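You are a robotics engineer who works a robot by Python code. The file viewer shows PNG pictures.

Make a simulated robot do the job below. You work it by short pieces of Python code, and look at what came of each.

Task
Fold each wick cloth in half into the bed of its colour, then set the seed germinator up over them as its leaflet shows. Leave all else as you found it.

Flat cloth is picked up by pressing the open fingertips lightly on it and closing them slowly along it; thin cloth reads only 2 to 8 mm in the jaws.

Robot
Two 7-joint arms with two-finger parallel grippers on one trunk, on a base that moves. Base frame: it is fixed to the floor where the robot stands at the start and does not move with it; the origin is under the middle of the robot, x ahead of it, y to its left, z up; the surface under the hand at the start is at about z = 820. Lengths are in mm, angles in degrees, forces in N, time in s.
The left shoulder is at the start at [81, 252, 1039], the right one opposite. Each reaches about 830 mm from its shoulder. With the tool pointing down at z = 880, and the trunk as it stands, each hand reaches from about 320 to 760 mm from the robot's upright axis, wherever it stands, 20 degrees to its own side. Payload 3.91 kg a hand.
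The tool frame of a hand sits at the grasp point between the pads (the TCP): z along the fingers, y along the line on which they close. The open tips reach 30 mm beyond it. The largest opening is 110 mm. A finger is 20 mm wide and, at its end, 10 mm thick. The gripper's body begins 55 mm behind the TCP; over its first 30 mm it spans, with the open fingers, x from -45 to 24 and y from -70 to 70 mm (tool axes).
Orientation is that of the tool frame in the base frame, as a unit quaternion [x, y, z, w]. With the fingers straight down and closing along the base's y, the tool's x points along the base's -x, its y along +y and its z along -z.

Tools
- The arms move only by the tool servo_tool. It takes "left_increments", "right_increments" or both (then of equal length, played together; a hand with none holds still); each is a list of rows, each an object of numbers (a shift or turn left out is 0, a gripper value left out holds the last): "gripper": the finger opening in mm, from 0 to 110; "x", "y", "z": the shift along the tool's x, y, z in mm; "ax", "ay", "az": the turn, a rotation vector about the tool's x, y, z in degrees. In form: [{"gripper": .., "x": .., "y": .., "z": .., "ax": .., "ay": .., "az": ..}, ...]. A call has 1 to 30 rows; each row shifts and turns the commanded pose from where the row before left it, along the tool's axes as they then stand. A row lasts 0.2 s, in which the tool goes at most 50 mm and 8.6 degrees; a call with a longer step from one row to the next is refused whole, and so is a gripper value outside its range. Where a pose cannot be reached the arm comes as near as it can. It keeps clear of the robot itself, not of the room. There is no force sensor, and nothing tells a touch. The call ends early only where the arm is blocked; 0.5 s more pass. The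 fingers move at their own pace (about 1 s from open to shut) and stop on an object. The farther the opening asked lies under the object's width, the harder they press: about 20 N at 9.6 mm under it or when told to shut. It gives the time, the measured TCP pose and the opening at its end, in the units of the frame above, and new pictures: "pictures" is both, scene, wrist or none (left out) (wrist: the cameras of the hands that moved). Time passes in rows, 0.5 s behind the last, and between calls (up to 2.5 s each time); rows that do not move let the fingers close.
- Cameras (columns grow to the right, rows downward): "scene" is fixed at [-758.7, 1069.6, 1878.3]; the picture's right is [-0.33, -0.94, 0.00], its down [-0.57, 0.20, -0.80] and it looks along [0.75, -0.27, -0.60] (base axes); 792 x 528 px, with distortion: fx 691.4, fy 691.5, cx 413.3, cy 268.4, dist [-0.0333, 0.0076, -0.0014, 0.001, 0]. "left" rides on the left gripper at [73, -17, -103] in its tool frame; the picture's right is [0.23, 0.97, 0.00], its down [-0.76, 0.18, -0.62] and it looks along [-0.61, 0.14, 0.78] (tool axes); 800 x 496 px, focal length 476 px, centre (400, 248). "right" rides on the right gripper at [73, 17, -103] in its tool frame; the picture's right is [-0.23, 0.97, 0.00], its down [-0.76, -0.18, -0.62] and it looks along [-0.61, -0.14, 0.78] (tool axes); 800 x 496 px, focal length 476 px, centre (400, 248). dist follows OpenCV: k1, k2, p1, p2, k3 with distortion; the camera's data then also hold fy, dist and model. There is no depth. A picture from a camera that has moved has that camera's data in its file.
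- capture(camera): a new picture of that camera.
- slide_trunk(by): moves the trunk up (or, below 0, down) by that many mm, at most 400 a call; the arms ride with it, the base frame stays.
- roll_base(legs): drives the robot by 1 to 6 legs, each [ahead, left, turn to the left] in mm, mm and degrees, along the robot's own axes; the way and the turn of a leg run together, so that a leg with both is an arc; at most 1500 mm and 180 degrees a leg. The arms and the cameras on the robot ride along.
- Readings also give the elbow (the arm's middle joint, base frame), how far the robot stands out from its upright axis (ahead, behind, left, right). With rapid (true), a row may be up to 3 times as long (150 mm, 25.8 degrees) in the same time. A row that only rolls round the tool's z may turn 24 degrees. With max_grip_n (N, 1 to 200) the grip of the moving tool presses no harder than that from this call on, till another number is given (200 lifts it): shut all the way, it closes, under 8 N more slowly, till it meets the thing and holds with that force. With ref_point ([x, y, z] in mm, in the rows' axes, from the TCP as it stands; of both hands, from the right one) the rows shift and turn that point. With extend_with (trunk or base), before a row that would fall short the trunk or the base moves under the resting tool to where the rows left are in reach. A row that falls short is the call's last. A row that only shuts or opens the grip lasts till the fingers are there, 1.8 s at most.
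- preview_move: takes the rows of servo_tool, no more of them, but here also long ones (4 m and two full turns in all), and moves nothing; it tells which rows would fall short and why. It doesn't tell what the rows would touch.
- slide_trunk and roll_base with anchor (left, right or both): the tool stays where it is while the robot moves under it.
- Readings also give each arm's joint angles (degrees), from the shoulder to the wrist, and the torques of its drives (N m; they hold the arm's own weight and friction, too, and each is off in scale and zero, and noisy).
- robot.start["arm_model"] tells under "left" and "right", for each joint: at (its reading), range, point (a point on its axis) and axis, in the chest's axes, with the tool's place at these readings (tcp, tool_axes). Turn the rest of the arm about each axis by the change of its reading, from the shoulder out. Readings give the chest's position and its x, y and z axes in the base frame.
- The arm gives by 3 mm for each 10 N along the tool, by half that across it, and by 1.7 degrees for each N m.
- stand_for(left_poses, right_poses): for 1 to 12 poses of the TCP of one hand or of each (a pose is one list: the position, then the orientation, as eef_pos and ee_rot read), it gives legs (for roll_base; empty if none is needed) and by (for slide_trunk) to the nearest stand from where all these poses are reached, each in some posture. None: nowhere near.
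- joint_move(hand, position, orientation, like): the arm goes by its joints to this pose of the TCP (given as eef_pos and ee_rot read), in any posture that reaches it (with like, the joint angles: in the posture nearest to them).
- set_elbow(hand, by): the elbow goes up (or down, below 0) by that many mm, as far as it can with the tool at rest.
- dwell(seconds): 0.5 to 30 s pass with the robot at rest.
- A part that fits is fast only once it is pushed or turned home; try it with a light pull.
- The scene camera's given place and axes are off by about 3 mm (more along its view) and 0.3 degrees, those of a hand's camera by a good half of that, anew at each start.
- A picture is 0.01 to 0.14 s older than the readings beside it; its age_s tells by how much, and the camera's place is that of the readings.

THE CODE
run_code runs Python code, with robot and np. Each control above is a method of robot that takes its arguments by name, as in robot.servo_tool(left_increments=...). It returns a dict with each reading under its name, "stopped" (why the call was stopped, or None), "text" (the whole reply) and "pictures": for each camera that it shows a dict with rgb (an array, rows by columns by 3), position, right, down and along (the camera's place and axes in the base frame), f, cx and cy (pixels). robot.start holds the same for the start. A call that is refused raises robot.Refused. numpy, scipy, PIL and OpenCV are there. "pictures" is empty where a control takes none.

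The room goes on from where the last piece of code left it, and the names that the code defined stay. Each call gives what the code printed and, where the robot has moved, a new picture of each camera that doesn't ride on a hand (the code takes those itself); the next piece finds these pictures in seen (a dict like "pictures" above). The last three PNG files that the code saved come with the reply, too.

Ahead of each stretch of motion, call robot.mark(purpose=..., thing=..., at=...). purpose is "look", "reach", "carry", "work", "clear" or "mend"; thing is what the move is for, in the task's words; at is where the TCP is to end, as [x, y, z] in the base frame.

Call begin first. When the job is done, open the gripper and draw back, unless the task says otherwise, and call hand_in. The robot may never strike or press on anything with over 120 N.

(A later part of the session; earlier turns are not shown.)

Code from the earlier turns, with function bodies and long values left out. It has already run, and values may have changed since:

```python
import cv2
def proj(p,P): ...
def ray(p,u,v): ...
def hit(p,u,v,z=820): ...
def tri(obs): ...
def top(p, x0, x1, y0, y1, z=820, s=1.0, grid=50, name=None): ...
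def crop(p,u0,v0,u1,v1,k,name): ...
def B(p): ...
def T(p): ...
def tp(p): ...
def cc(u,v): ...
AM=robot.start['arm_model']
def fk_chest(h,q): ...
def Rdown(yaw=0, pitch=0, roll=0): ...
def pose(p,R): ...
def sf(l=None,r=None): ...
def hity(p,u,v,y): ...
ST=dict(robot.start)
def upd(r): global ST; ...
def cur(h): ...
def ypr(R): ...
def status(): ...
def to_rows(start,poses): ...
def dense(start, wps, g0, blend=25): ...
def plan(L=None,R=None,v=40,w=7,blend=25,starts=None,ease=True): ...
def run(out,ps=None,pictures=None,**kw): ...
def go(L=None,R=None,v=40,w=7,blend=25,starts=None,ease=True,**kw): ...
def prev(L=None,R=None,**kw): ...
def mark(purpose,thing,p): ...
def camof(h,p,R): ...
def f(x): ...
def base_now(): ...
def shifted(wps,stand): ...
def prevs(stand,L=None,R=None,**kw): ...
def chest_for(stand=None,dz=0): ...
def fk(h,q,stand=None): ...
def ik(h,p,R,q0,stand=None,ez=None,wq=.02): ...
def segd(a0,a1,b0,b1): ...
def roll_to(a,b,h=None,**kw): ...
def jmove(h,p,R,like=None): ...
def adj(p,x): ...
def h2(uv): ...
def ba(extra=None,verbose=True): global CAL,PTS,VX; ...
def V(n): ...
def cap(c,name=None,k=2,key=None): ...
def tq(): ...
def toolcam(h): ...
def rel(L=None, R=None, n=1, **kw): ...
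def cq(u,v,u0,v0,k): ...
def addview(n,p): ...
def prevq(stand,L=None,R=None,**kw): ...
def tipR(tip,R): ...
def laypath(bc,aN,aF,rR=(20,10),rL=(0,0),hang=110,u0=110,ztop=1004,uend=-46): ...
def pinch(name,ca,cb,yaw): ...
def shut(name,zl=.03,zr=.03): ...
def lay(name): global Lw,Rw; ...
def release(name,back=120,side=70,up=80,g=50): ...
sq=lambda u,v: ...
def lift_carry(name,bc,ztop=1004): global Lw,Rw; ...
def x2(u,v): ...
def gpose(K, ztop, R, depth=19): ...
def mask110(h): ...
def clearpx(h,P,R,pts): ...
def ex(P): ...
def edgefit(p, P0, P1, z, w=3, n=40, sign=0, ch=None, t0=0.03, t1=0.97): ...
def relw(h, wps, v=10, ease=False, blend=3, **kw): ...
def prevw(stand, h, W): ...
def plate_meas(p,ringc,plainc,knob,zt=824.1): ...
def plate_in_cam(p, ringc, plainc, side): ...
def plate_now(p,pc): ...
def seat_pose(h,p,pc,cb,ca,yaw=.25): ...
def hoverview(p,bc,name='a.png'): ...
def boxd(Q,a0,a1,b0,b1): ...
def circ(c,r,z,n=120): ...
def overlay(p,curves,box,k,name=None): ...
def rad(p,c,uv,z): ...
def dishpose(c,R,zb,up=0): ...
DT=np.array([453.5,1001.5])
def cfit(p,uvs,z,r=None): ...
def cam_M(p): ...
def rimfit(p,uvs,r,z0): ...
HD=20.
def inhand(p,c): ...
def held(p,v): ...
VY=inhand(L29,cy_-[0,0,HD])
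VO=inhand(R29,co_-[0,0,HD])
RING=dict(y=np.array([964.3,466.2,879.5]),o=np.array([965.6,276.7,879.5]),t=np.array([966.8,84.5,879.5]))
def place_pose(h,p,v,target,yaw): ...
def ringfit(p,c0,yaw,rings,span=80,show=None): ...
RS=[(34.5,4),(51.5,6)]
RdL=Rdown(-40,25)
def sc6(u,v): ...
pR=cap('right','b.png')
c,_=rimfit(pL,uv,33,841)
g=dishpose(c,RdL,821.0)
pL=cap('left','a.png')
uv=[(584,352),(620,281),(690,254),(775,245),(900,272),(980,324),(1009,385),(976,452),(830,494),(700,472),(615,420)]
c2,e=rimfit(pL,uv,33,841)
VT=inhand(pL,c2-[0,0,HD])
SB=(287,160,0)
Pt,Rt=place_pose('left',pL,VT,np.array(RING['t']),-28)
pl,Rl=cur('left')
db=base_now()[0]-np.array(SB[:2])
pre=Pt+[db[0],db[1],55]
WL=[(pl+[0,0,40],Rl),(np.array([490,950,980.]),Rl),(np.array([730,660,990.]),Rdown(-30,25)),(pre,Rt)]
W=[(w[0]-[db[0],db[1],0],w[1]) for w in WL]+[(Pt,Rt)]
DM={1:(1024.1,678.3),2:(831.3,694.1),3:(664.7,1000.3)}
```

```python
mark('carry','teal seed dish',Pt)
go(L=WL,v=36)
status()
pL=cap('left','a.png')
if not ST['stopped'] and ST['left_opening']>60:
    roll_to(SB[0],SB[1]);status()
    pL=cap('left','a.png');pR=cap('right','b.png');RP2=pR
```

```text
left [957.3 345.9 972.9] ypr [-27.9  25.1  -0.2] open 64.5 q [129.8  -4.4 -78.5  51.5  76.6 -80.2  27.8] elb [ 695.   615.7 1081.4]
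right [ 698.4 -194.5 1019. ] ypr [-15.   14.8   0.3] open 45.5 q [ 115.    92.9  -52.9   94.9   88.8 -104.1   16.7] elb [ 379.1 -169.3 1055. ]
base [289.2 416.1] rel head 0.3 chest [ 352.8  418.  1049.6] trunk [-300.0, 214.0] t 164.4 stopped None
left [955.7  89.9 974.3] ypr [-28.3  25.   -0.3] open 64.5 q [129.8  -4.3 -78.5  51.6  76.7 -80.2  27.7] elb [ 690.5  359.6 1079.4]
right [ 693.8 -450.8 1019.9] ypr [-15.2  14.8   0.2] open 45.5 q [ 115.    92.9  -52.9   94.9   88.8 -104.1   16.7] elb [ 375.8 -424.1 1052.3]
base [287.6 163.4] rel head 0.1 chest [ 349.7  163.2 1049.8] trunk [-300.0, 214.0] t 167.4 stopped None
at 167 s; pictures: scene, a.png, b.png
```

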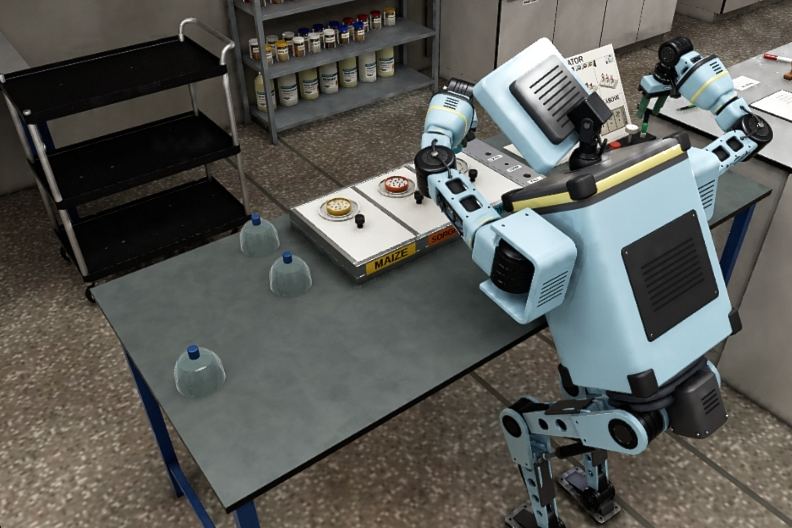

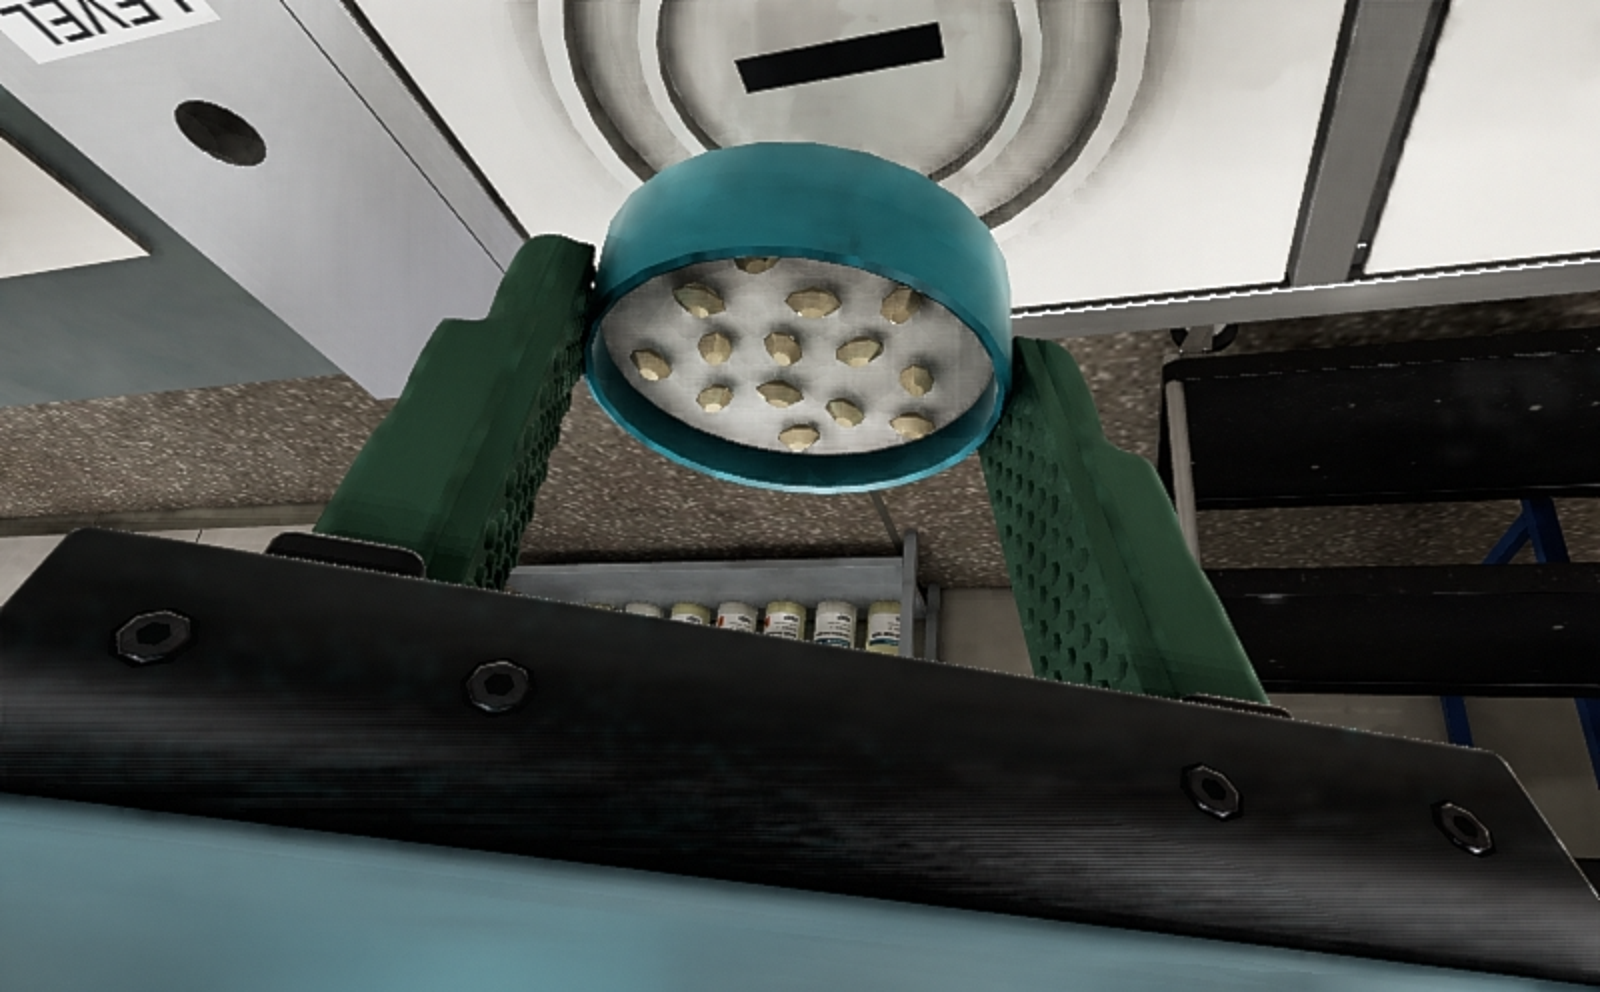

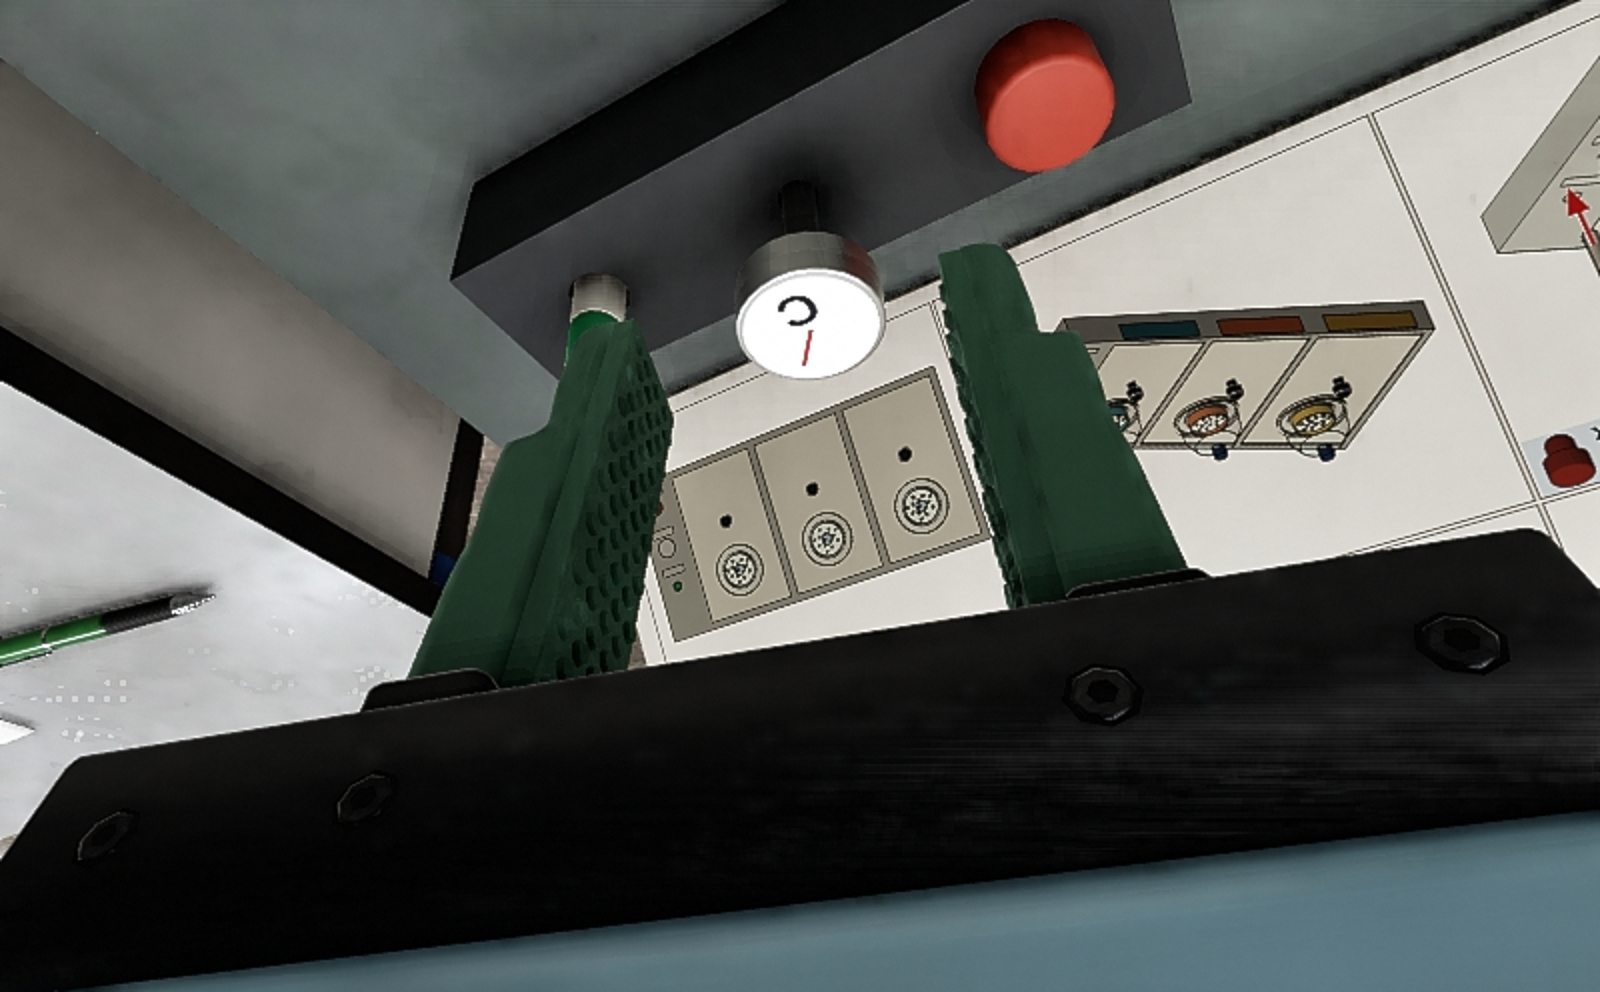

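```python
LH1=pL
print(np.mean([hit(pL,*h2(u),879.5) for u in [(735,61),(938,22),(944,56),(748,93)]],0))
ct=ringfit(pL,RING['t'],-28+180,[(34.5,4),(51.5,6)],span=110)
overlay(pL,[(circ(ct,34.5,ct[2]+4),(255,0,0)),(circ(ct,51.5,ct[2]+6),(255,0,0))],(250,0,600,150),4,'a.png')
d=ct-held(pL,VT);print(d)
```

```text
[966.8  82.4 879.5]
ring [966.6  82.4 879.4] n 74 med 0.1
[  1.1   0.3 -58.3]
at 167 s; pictures: a.png
```

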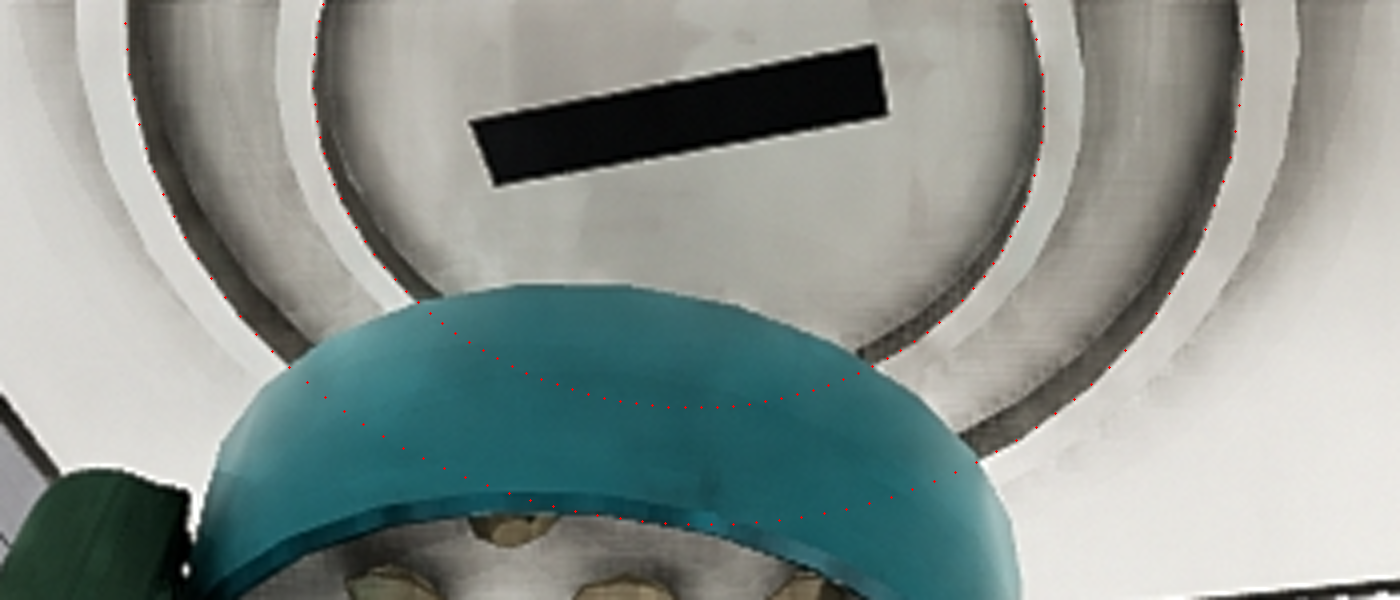

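```python
mark('carry','teal seed dish',cur('left')[0]+d)
relw('left',[((d[0],d[1],d[2]+8),0)],v=20,ease=True)
status()
pL=cap('left','a.png')
ct=ringfit(pL,ct,-28,RS);d=ct-held(pL,VT);print(d)
```

```text
left [956.6  88.5 922. ] ypr [-28.2  24.9  -0.2] open 64.5 q [124.7  -3.1 -80.   54.5  73.2 -76.7  29.5] elb [ 697.   367.1 1048.6]
right [ 694.2 -450.8 1018.6] ypr [-15.2  14.7   0.3] open 45.5 q [ 115.    92.9  -52.9   94.9   88.8 -104.1   16.7] elb [ 375.8 -424.1 1052.3]
base [287.6 163.1] rel head 0.1 chest [ 349.4  161.  1050.2] trunk [-300.0, 214.0] t 168.6 stopped None
ring [966.1  82.7 877.9] n 75 med 0.05
[-0.3  0.7 -6.2]
at 169 s; pictures: scene, a.png
```

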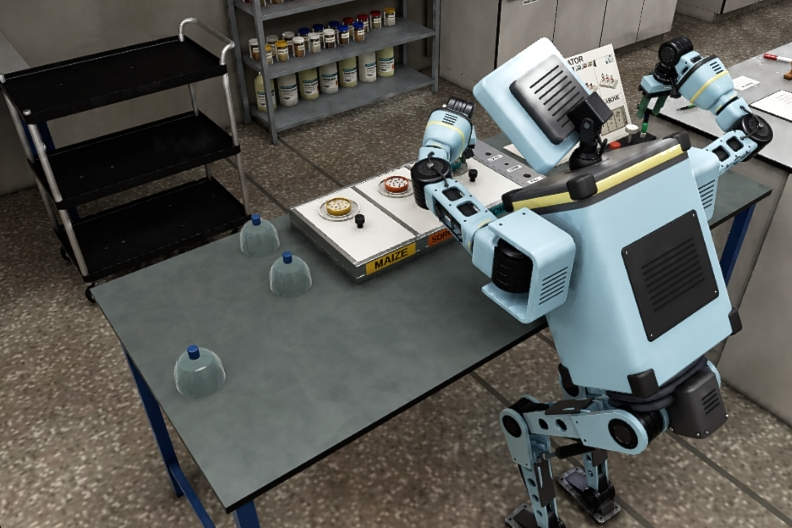

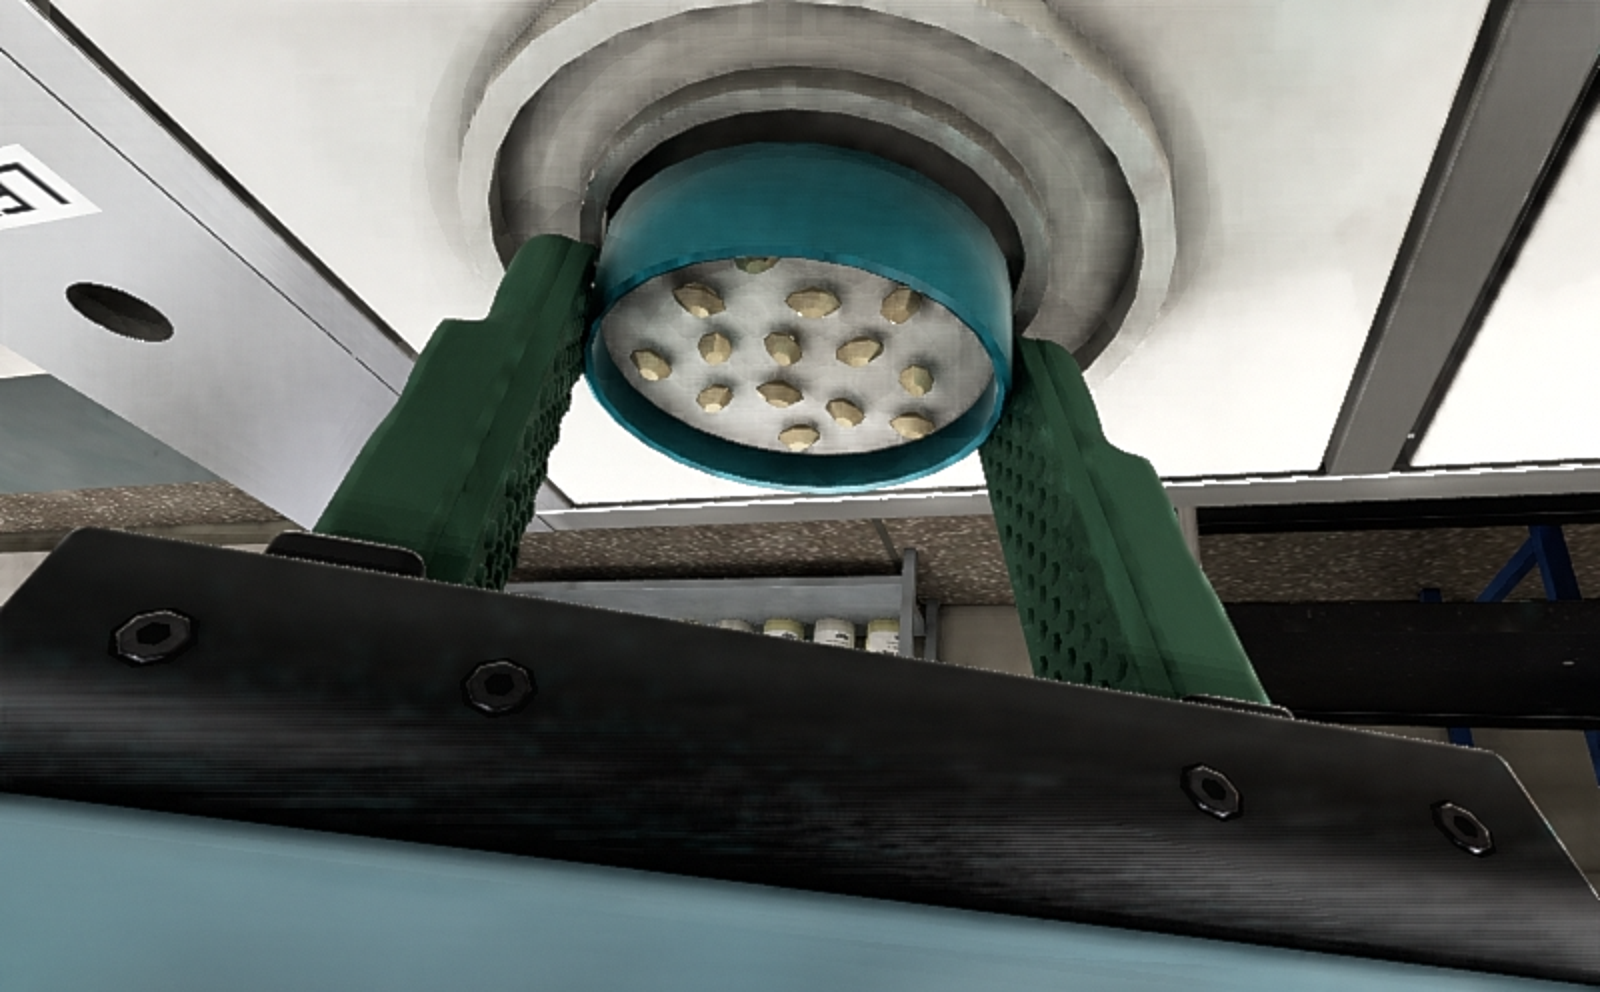

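```python
LH2=pL
relw('left',[((d[0],d[1],-2),0),((d[0],d[1],d[2]-.3),0)],v=3.3,blend=.5)
status()
pL=cap('left','a.png')
ct=ringfit(pL,ct,-28,RS);d=ct-held(pL,VT);print(d)
```

```text
left [955.4  88.5 916.7] ypr [-28.3  25.   -0.3] open 64.5 q [124.2  -2.9 -80.2  54.9  72.8 -76.3  29.7] elb [ 699.3  366.8 1046.3]
right [ 694.2 -450.8 1018.5] ypr [-15.2  14.7   0.3] open 45.5 q [ 115.    92.9  -52.9   94.9   88.8 -104.1   16.7] elb [ 375.8 -424.1 1052.3]
base [287.6 163.1] rel head 0.1 chest [ 349.4  161.  1050.2] trunk [-300.0, 214.0] t 169.6 stopped None
ring [965.9  83.4 880.3] n 82 med 0.06
[ 0.   0.8 -0.9]
at 170 s; pictures: scene, a.png
```

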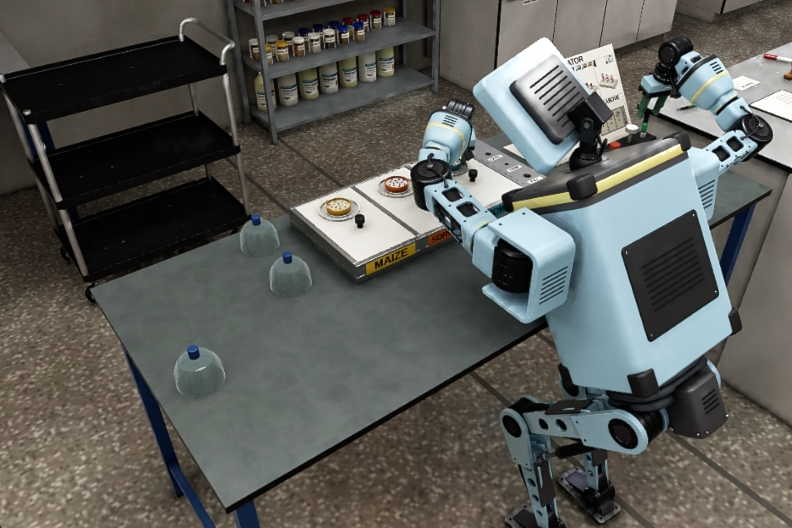

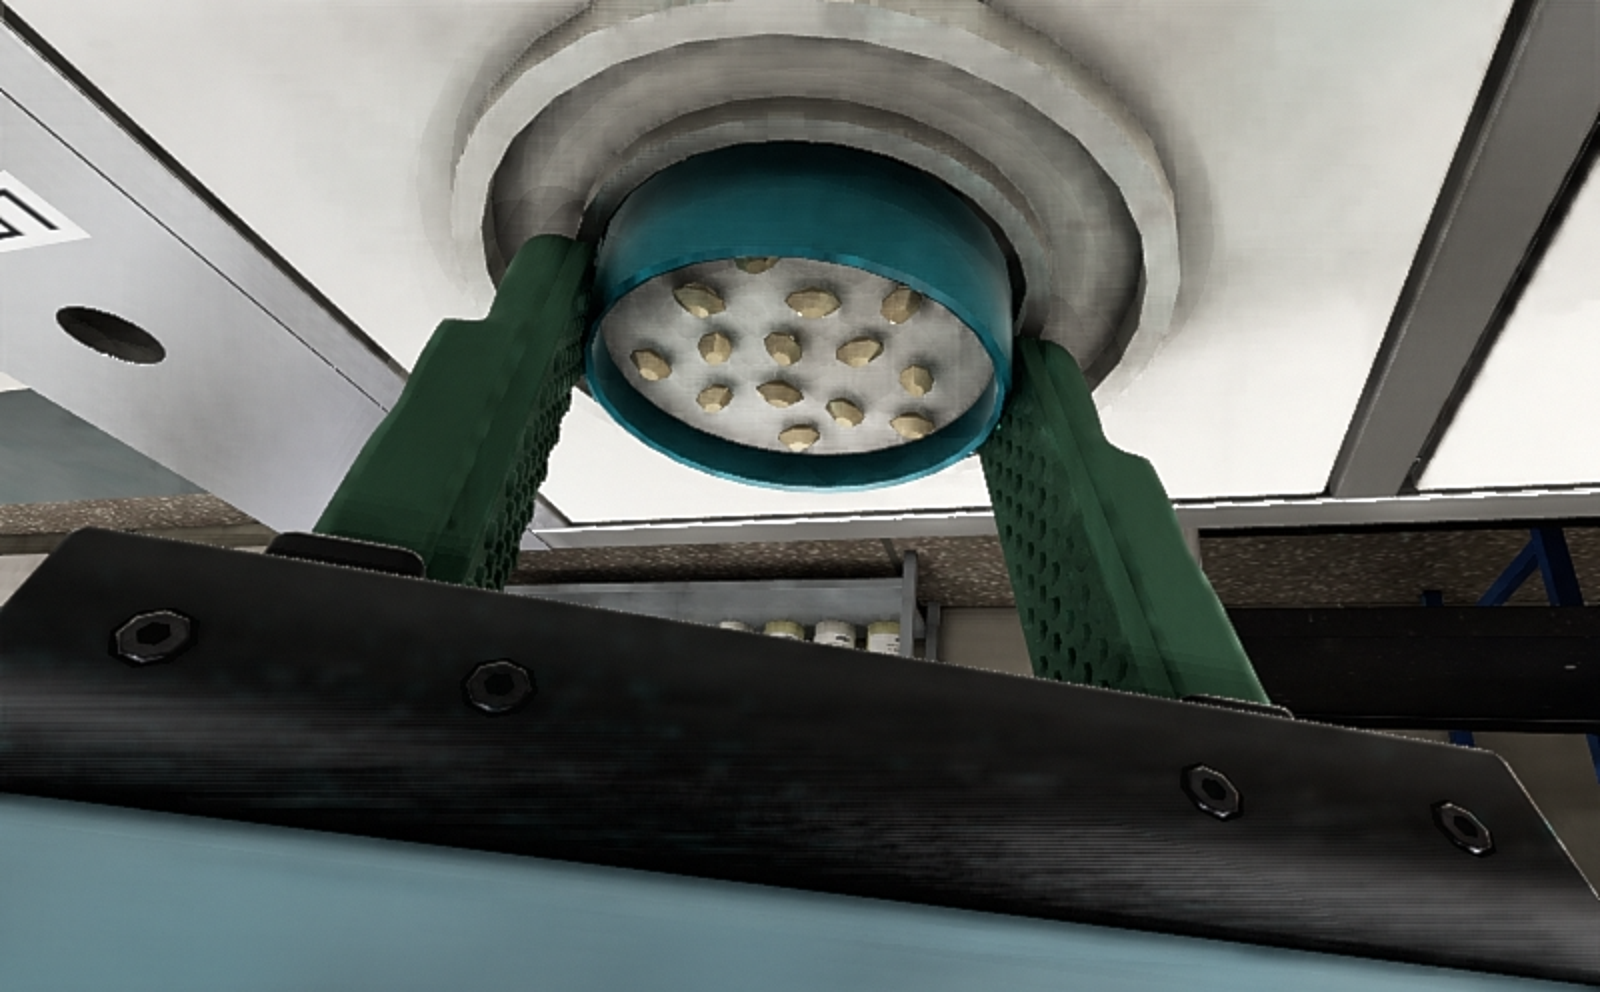

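```python
pl,Rl=cur('left')
RD2=Rdown(10,30)
hv=gpose(DM[2],912,RD2)+[0,0,32]-RD2[:,2]*10;print(hv)
WL=[(pl+[0,0,28],Rl,76),(pl+[-15,25,70],Rl,76),(np.array([850,520,1000.]),Rdown(0,30),60),(hv+[-5,-25,35],RD2,52),(hv,RD2,50)]
print(prevq((*base_now()[0],base_now()[1]),L=WL))
mark('clear','teal seed dish',pl+[0,0,28])
run(dict(left_increments=[dict(gripper=76)]))
pL=cap('left','b.png');print(ST['left_opening'])
if ST['left_opening']>72:
    mark('reach','dome',hv)
    go(L=WL);status()
    pL=cap('left','a.png')
```

```text
[818.4 691.8 959.6]
19 rows: every row is in reach
75.8
left [818.  692.1 956.4] ypr [ 9.7 29.9  0.2] open 50.8 q [120.6  83.  -72.2 101.1  78.5 -78.   27.6] elb [ 437.5  738.  1042.1]
right [ 694.1 -450.9 1018.6] ypr [-15.2  14.7   0.3] open 45.5 q [ 115.    92.9  -52.8   94.9   88.8 -104.2   16.7] elb [ 377.2 -425.3 1058.1]
base [287.6 163.1] rel head 0.1 chest [ 349.5  161.  1049.7] trunk [-300.0, 214.0] t 174.5 stopped None
at 175 s; pictures: scene, b.png, a.png
```

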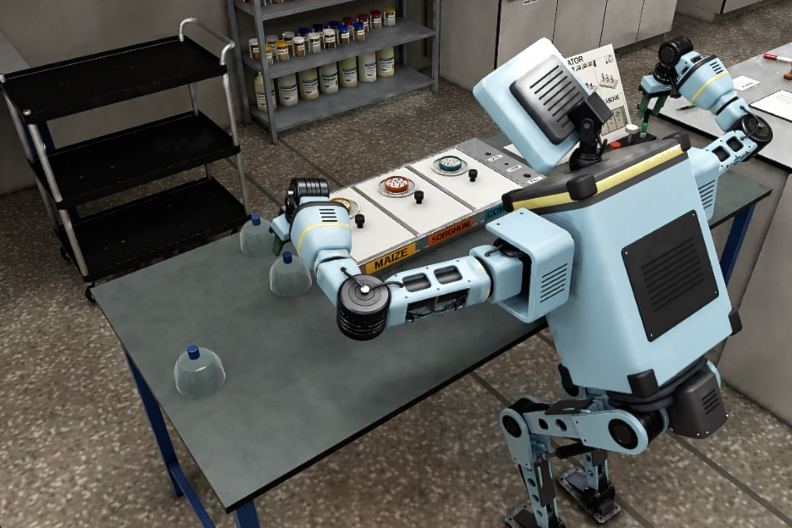

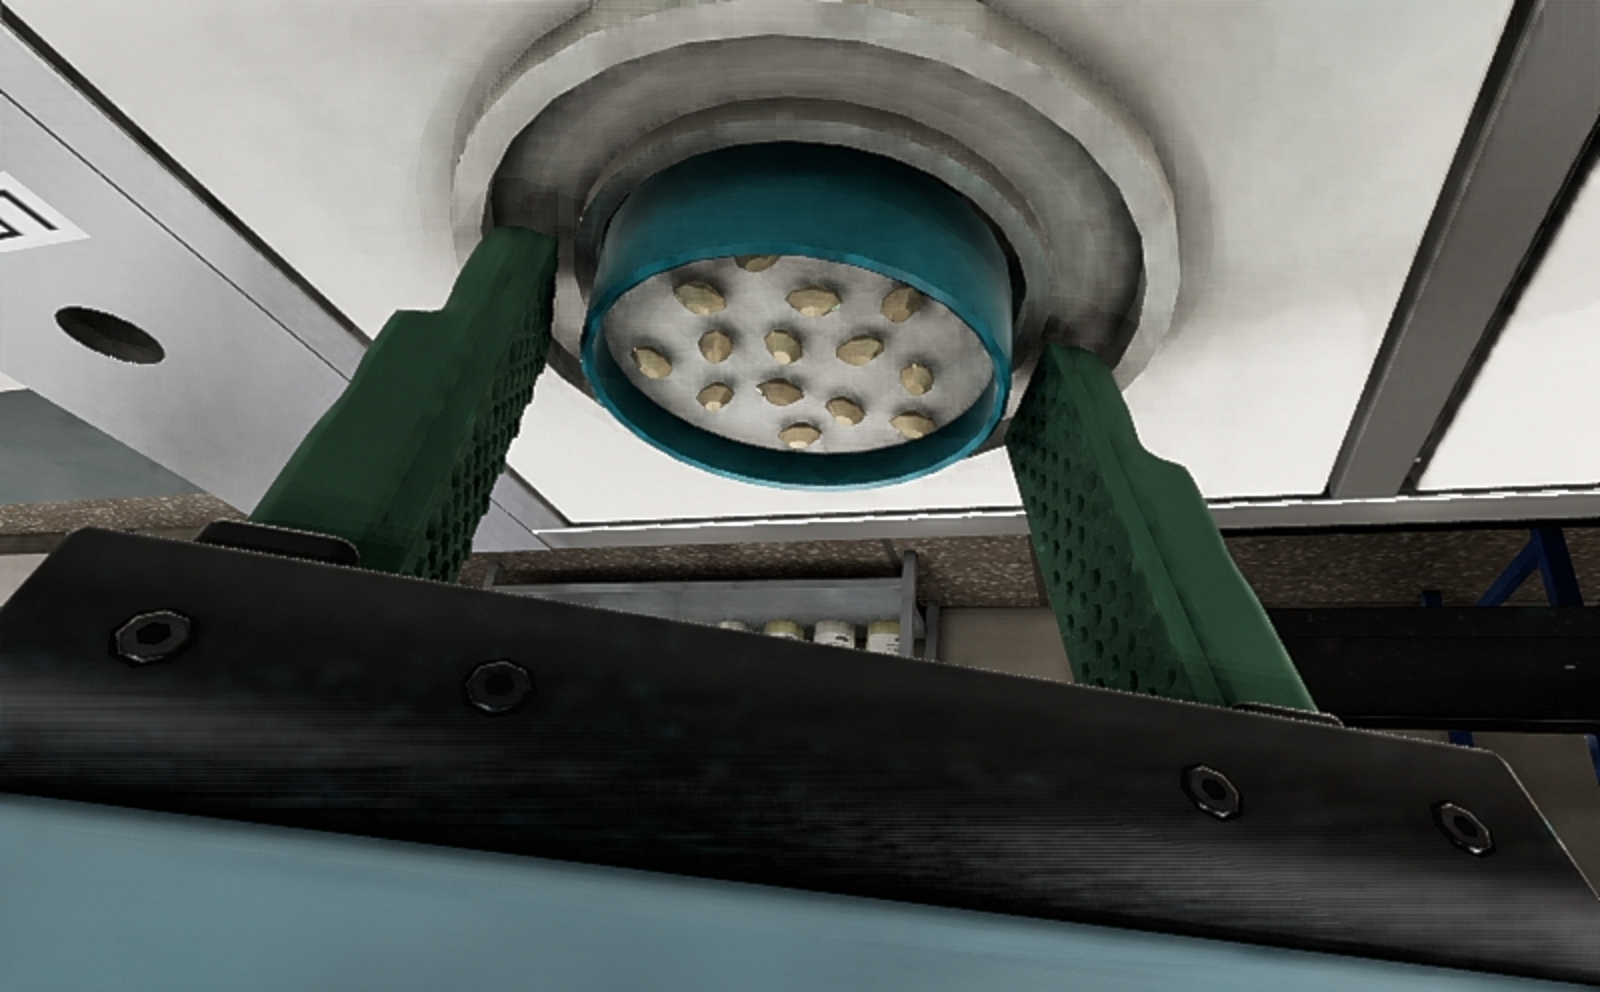

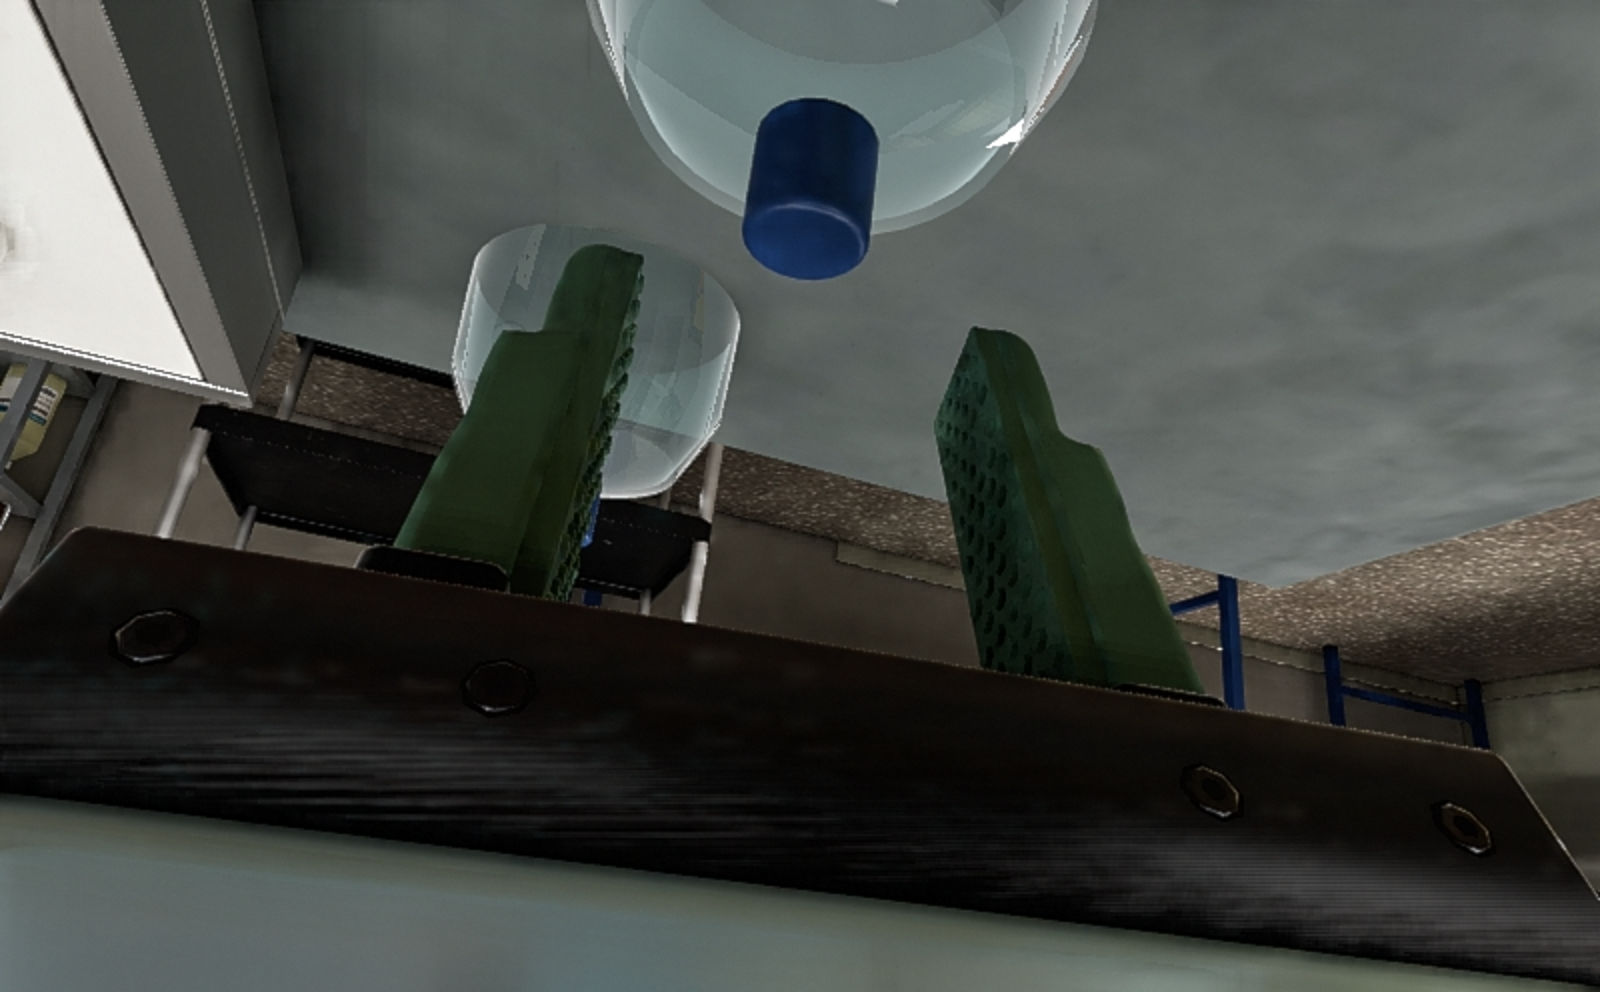

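```python
D2a=pL
crop(pL,270,0,570,160,5,'a.png')
print(hit(pL,*h2((806,238)),912))
print(cfit(pL,[(690,0),(740,42),(830,64),(920,55),(1000,15)],820.5))
K=hit(pL,*h2((806,238)),912)
overlay(pL,[(circ(K,11,912,40),(255,0,0)),(circ(K,11,890,40),(255,255,0)),(circ(K,50,820.5),(255,0,255)),(circ(K,47,820.5),(0,255,0))],(270,0,570,160),5,'b.png')
```

```text
[833.8 693.4 912. ]
(array([837.3, 691.7,  47.9]), np.float64(1.1175004177504064))
at 175 s; pictures: a.png, b.png
```

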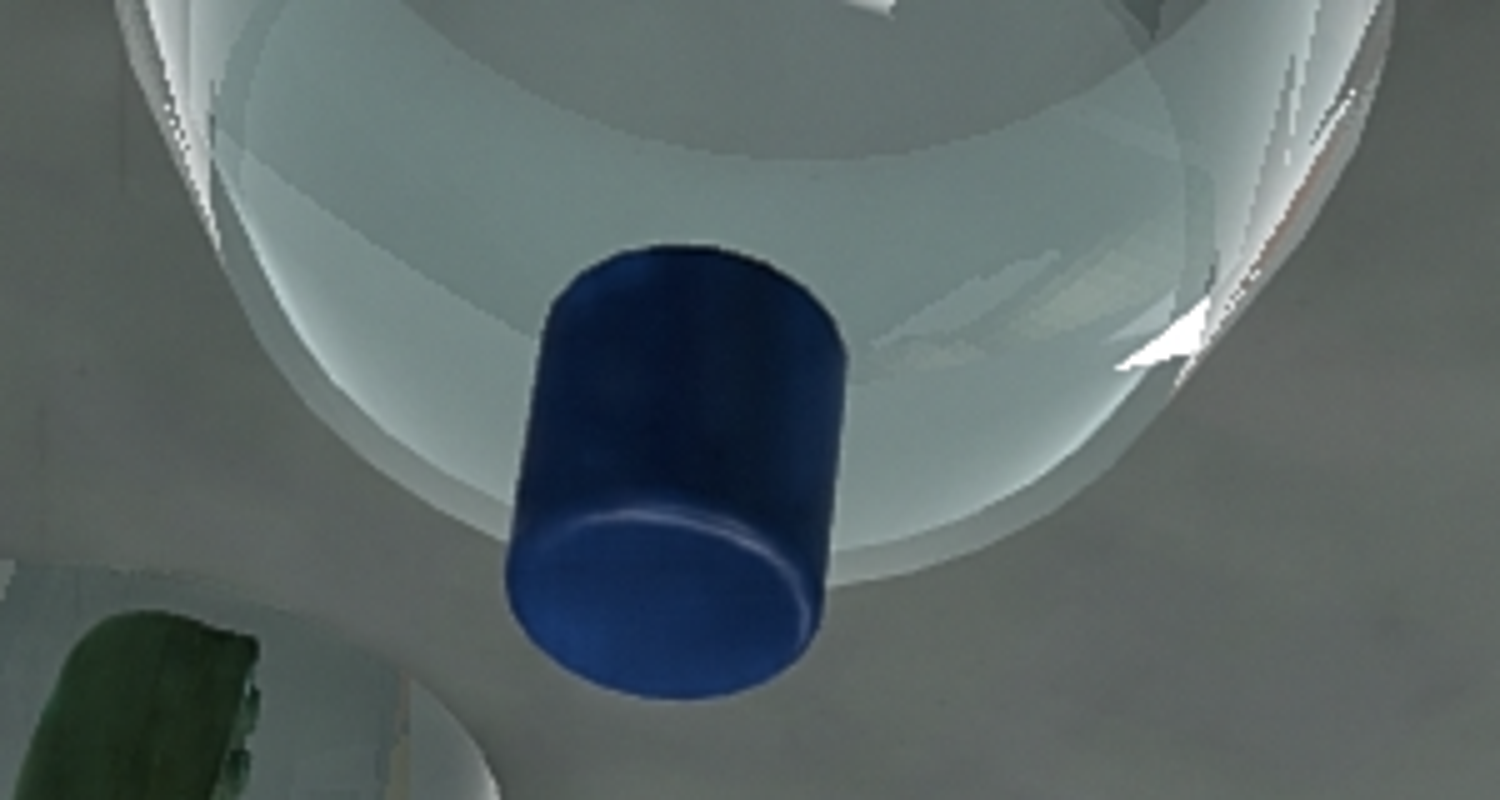

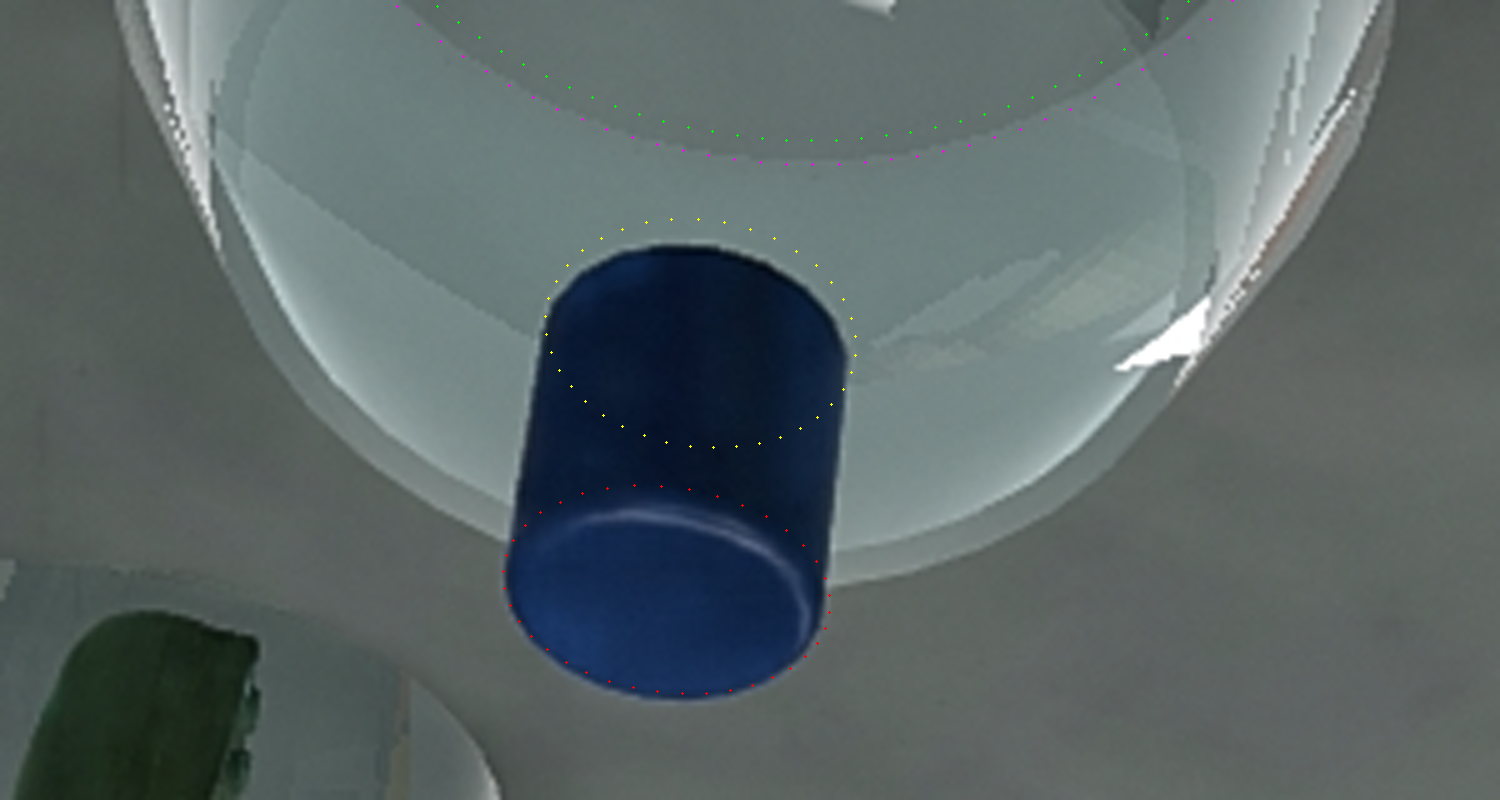

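```python
K=np.array([834.8,693.4,911.5])
g=gpose(K,K[2],RD2,13);print(g)
mark('reach','dome',g)
go(L=[(g+[0,0,14],RD2,42),(g,RD2,36)],v=14,blend=3)
run(dict(left_increments=[dict(gripper=8)]))
status()
pL=cap('left','a.png');D2b=pL
```

```text
[823.4 691.4 924.5]
left [825.4 691.3 926.3] ypr [10.2 30.1 -0.4] open 20.4 q [117.   83.  -73.6 101.   77.1 -73.   29.1] elb [ 434.3  742.9 1040.4]
right [ 694.2 -450.8 1018.5] ypr [-15.2  14.7   0.3] open 45.5 q [ 115.    92.9  -52.8   94.9   88.8 -104.2   16.7] elb [ 377.2 -425.3 1058.1]
base [287.6 163.1] rel head 0.1 chest [ 349.5  161.  1049.7] trunk [-300.0, 214.0] t 176.6 stopped None
at 177 s; pictures: scene, a.png
```

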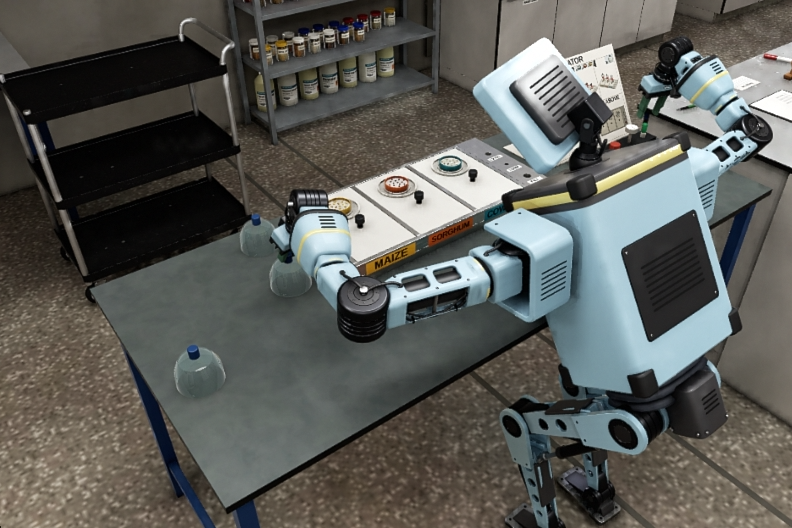

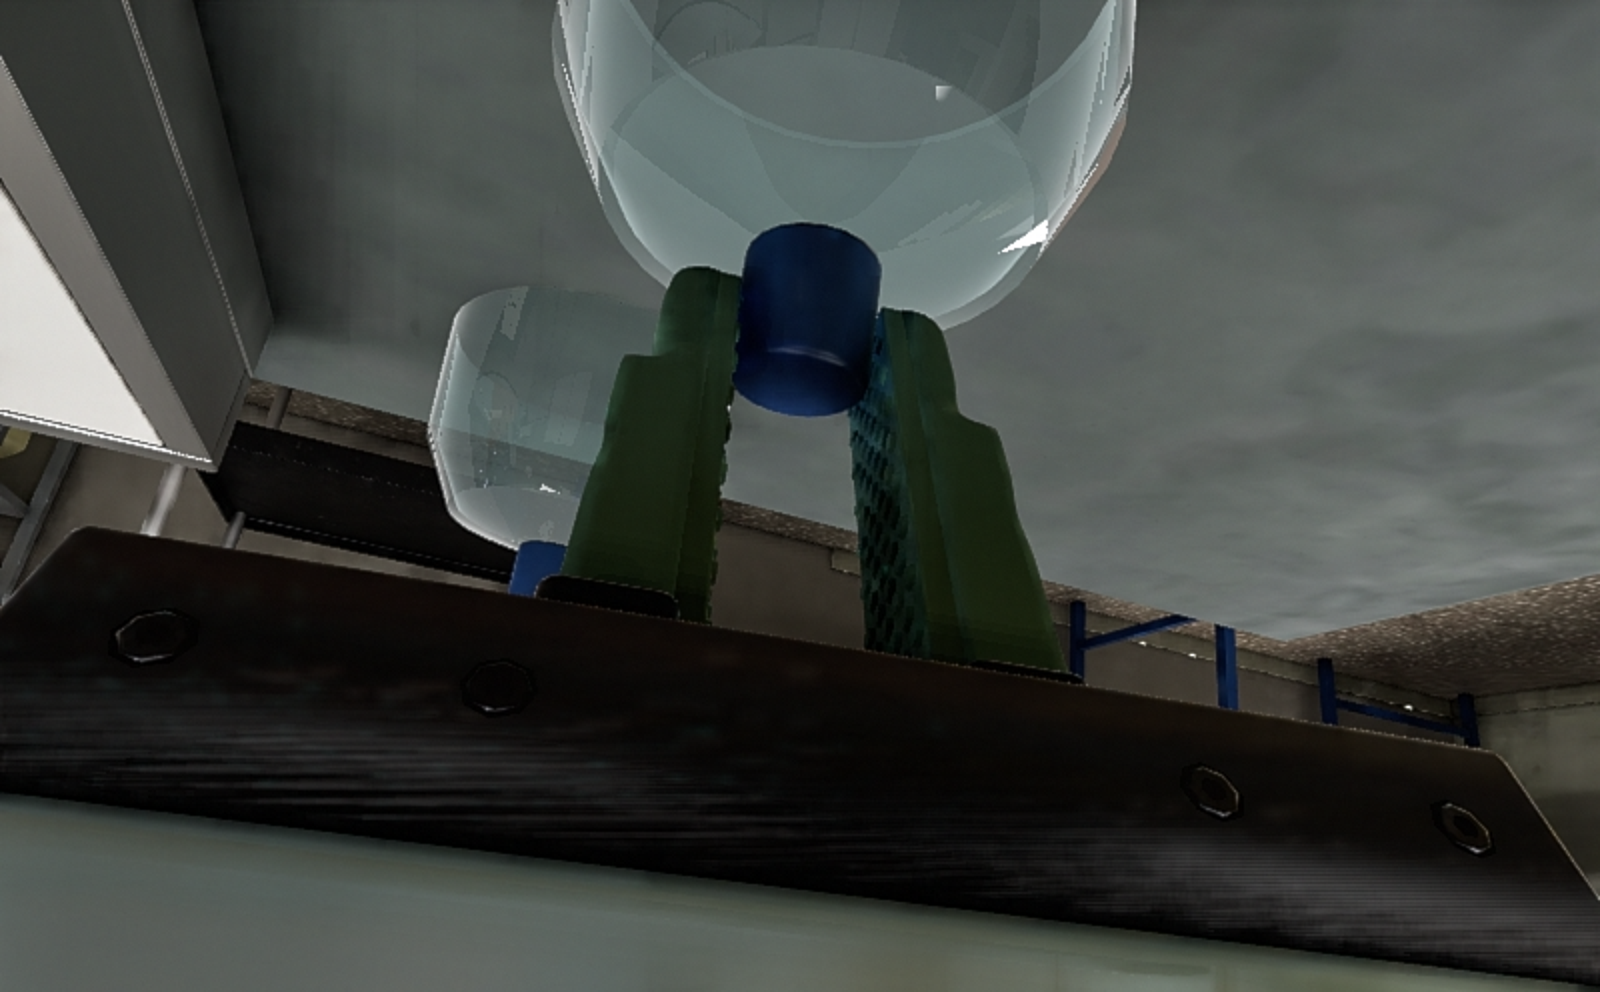

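```python
def enh(p,box,k,name,sig=6,gain=4):
    u0,v0,u1,v1=box;g=p['rgb'].astype(np.float32).mean(2);g=cv2.GaussianBlur(g,(0,0),.6)
    e=np.clip(128+gain*(g-cv2.GaussianBlur(g,(0,0),sig)),0,255).astype(np.uint8)
    q=dict(p);q['rgb']=np.dstack([e]*3)
    if name: crop(q,u0,v0,u1,v1,k,name)
    return q
q=enh(pL,(270,0,580,220),5,'a.png',gain=8)
K=hit(pL,*h2((803,380)),911.5);print(K)
overlay(q,[(circ(K,11,911.5,40),(255,0,0)),(circ(K,11,891.5,40),(255,255,0)),(circ(K,50,820.5),(255,0,255)),(circ(K,47.5,820.5),(0,255,0))],(270,0,580,220),5,'b.png')
```

```text
[835.1 693.3 911.5]
at 177 s; pictures: a.png, b.png
```

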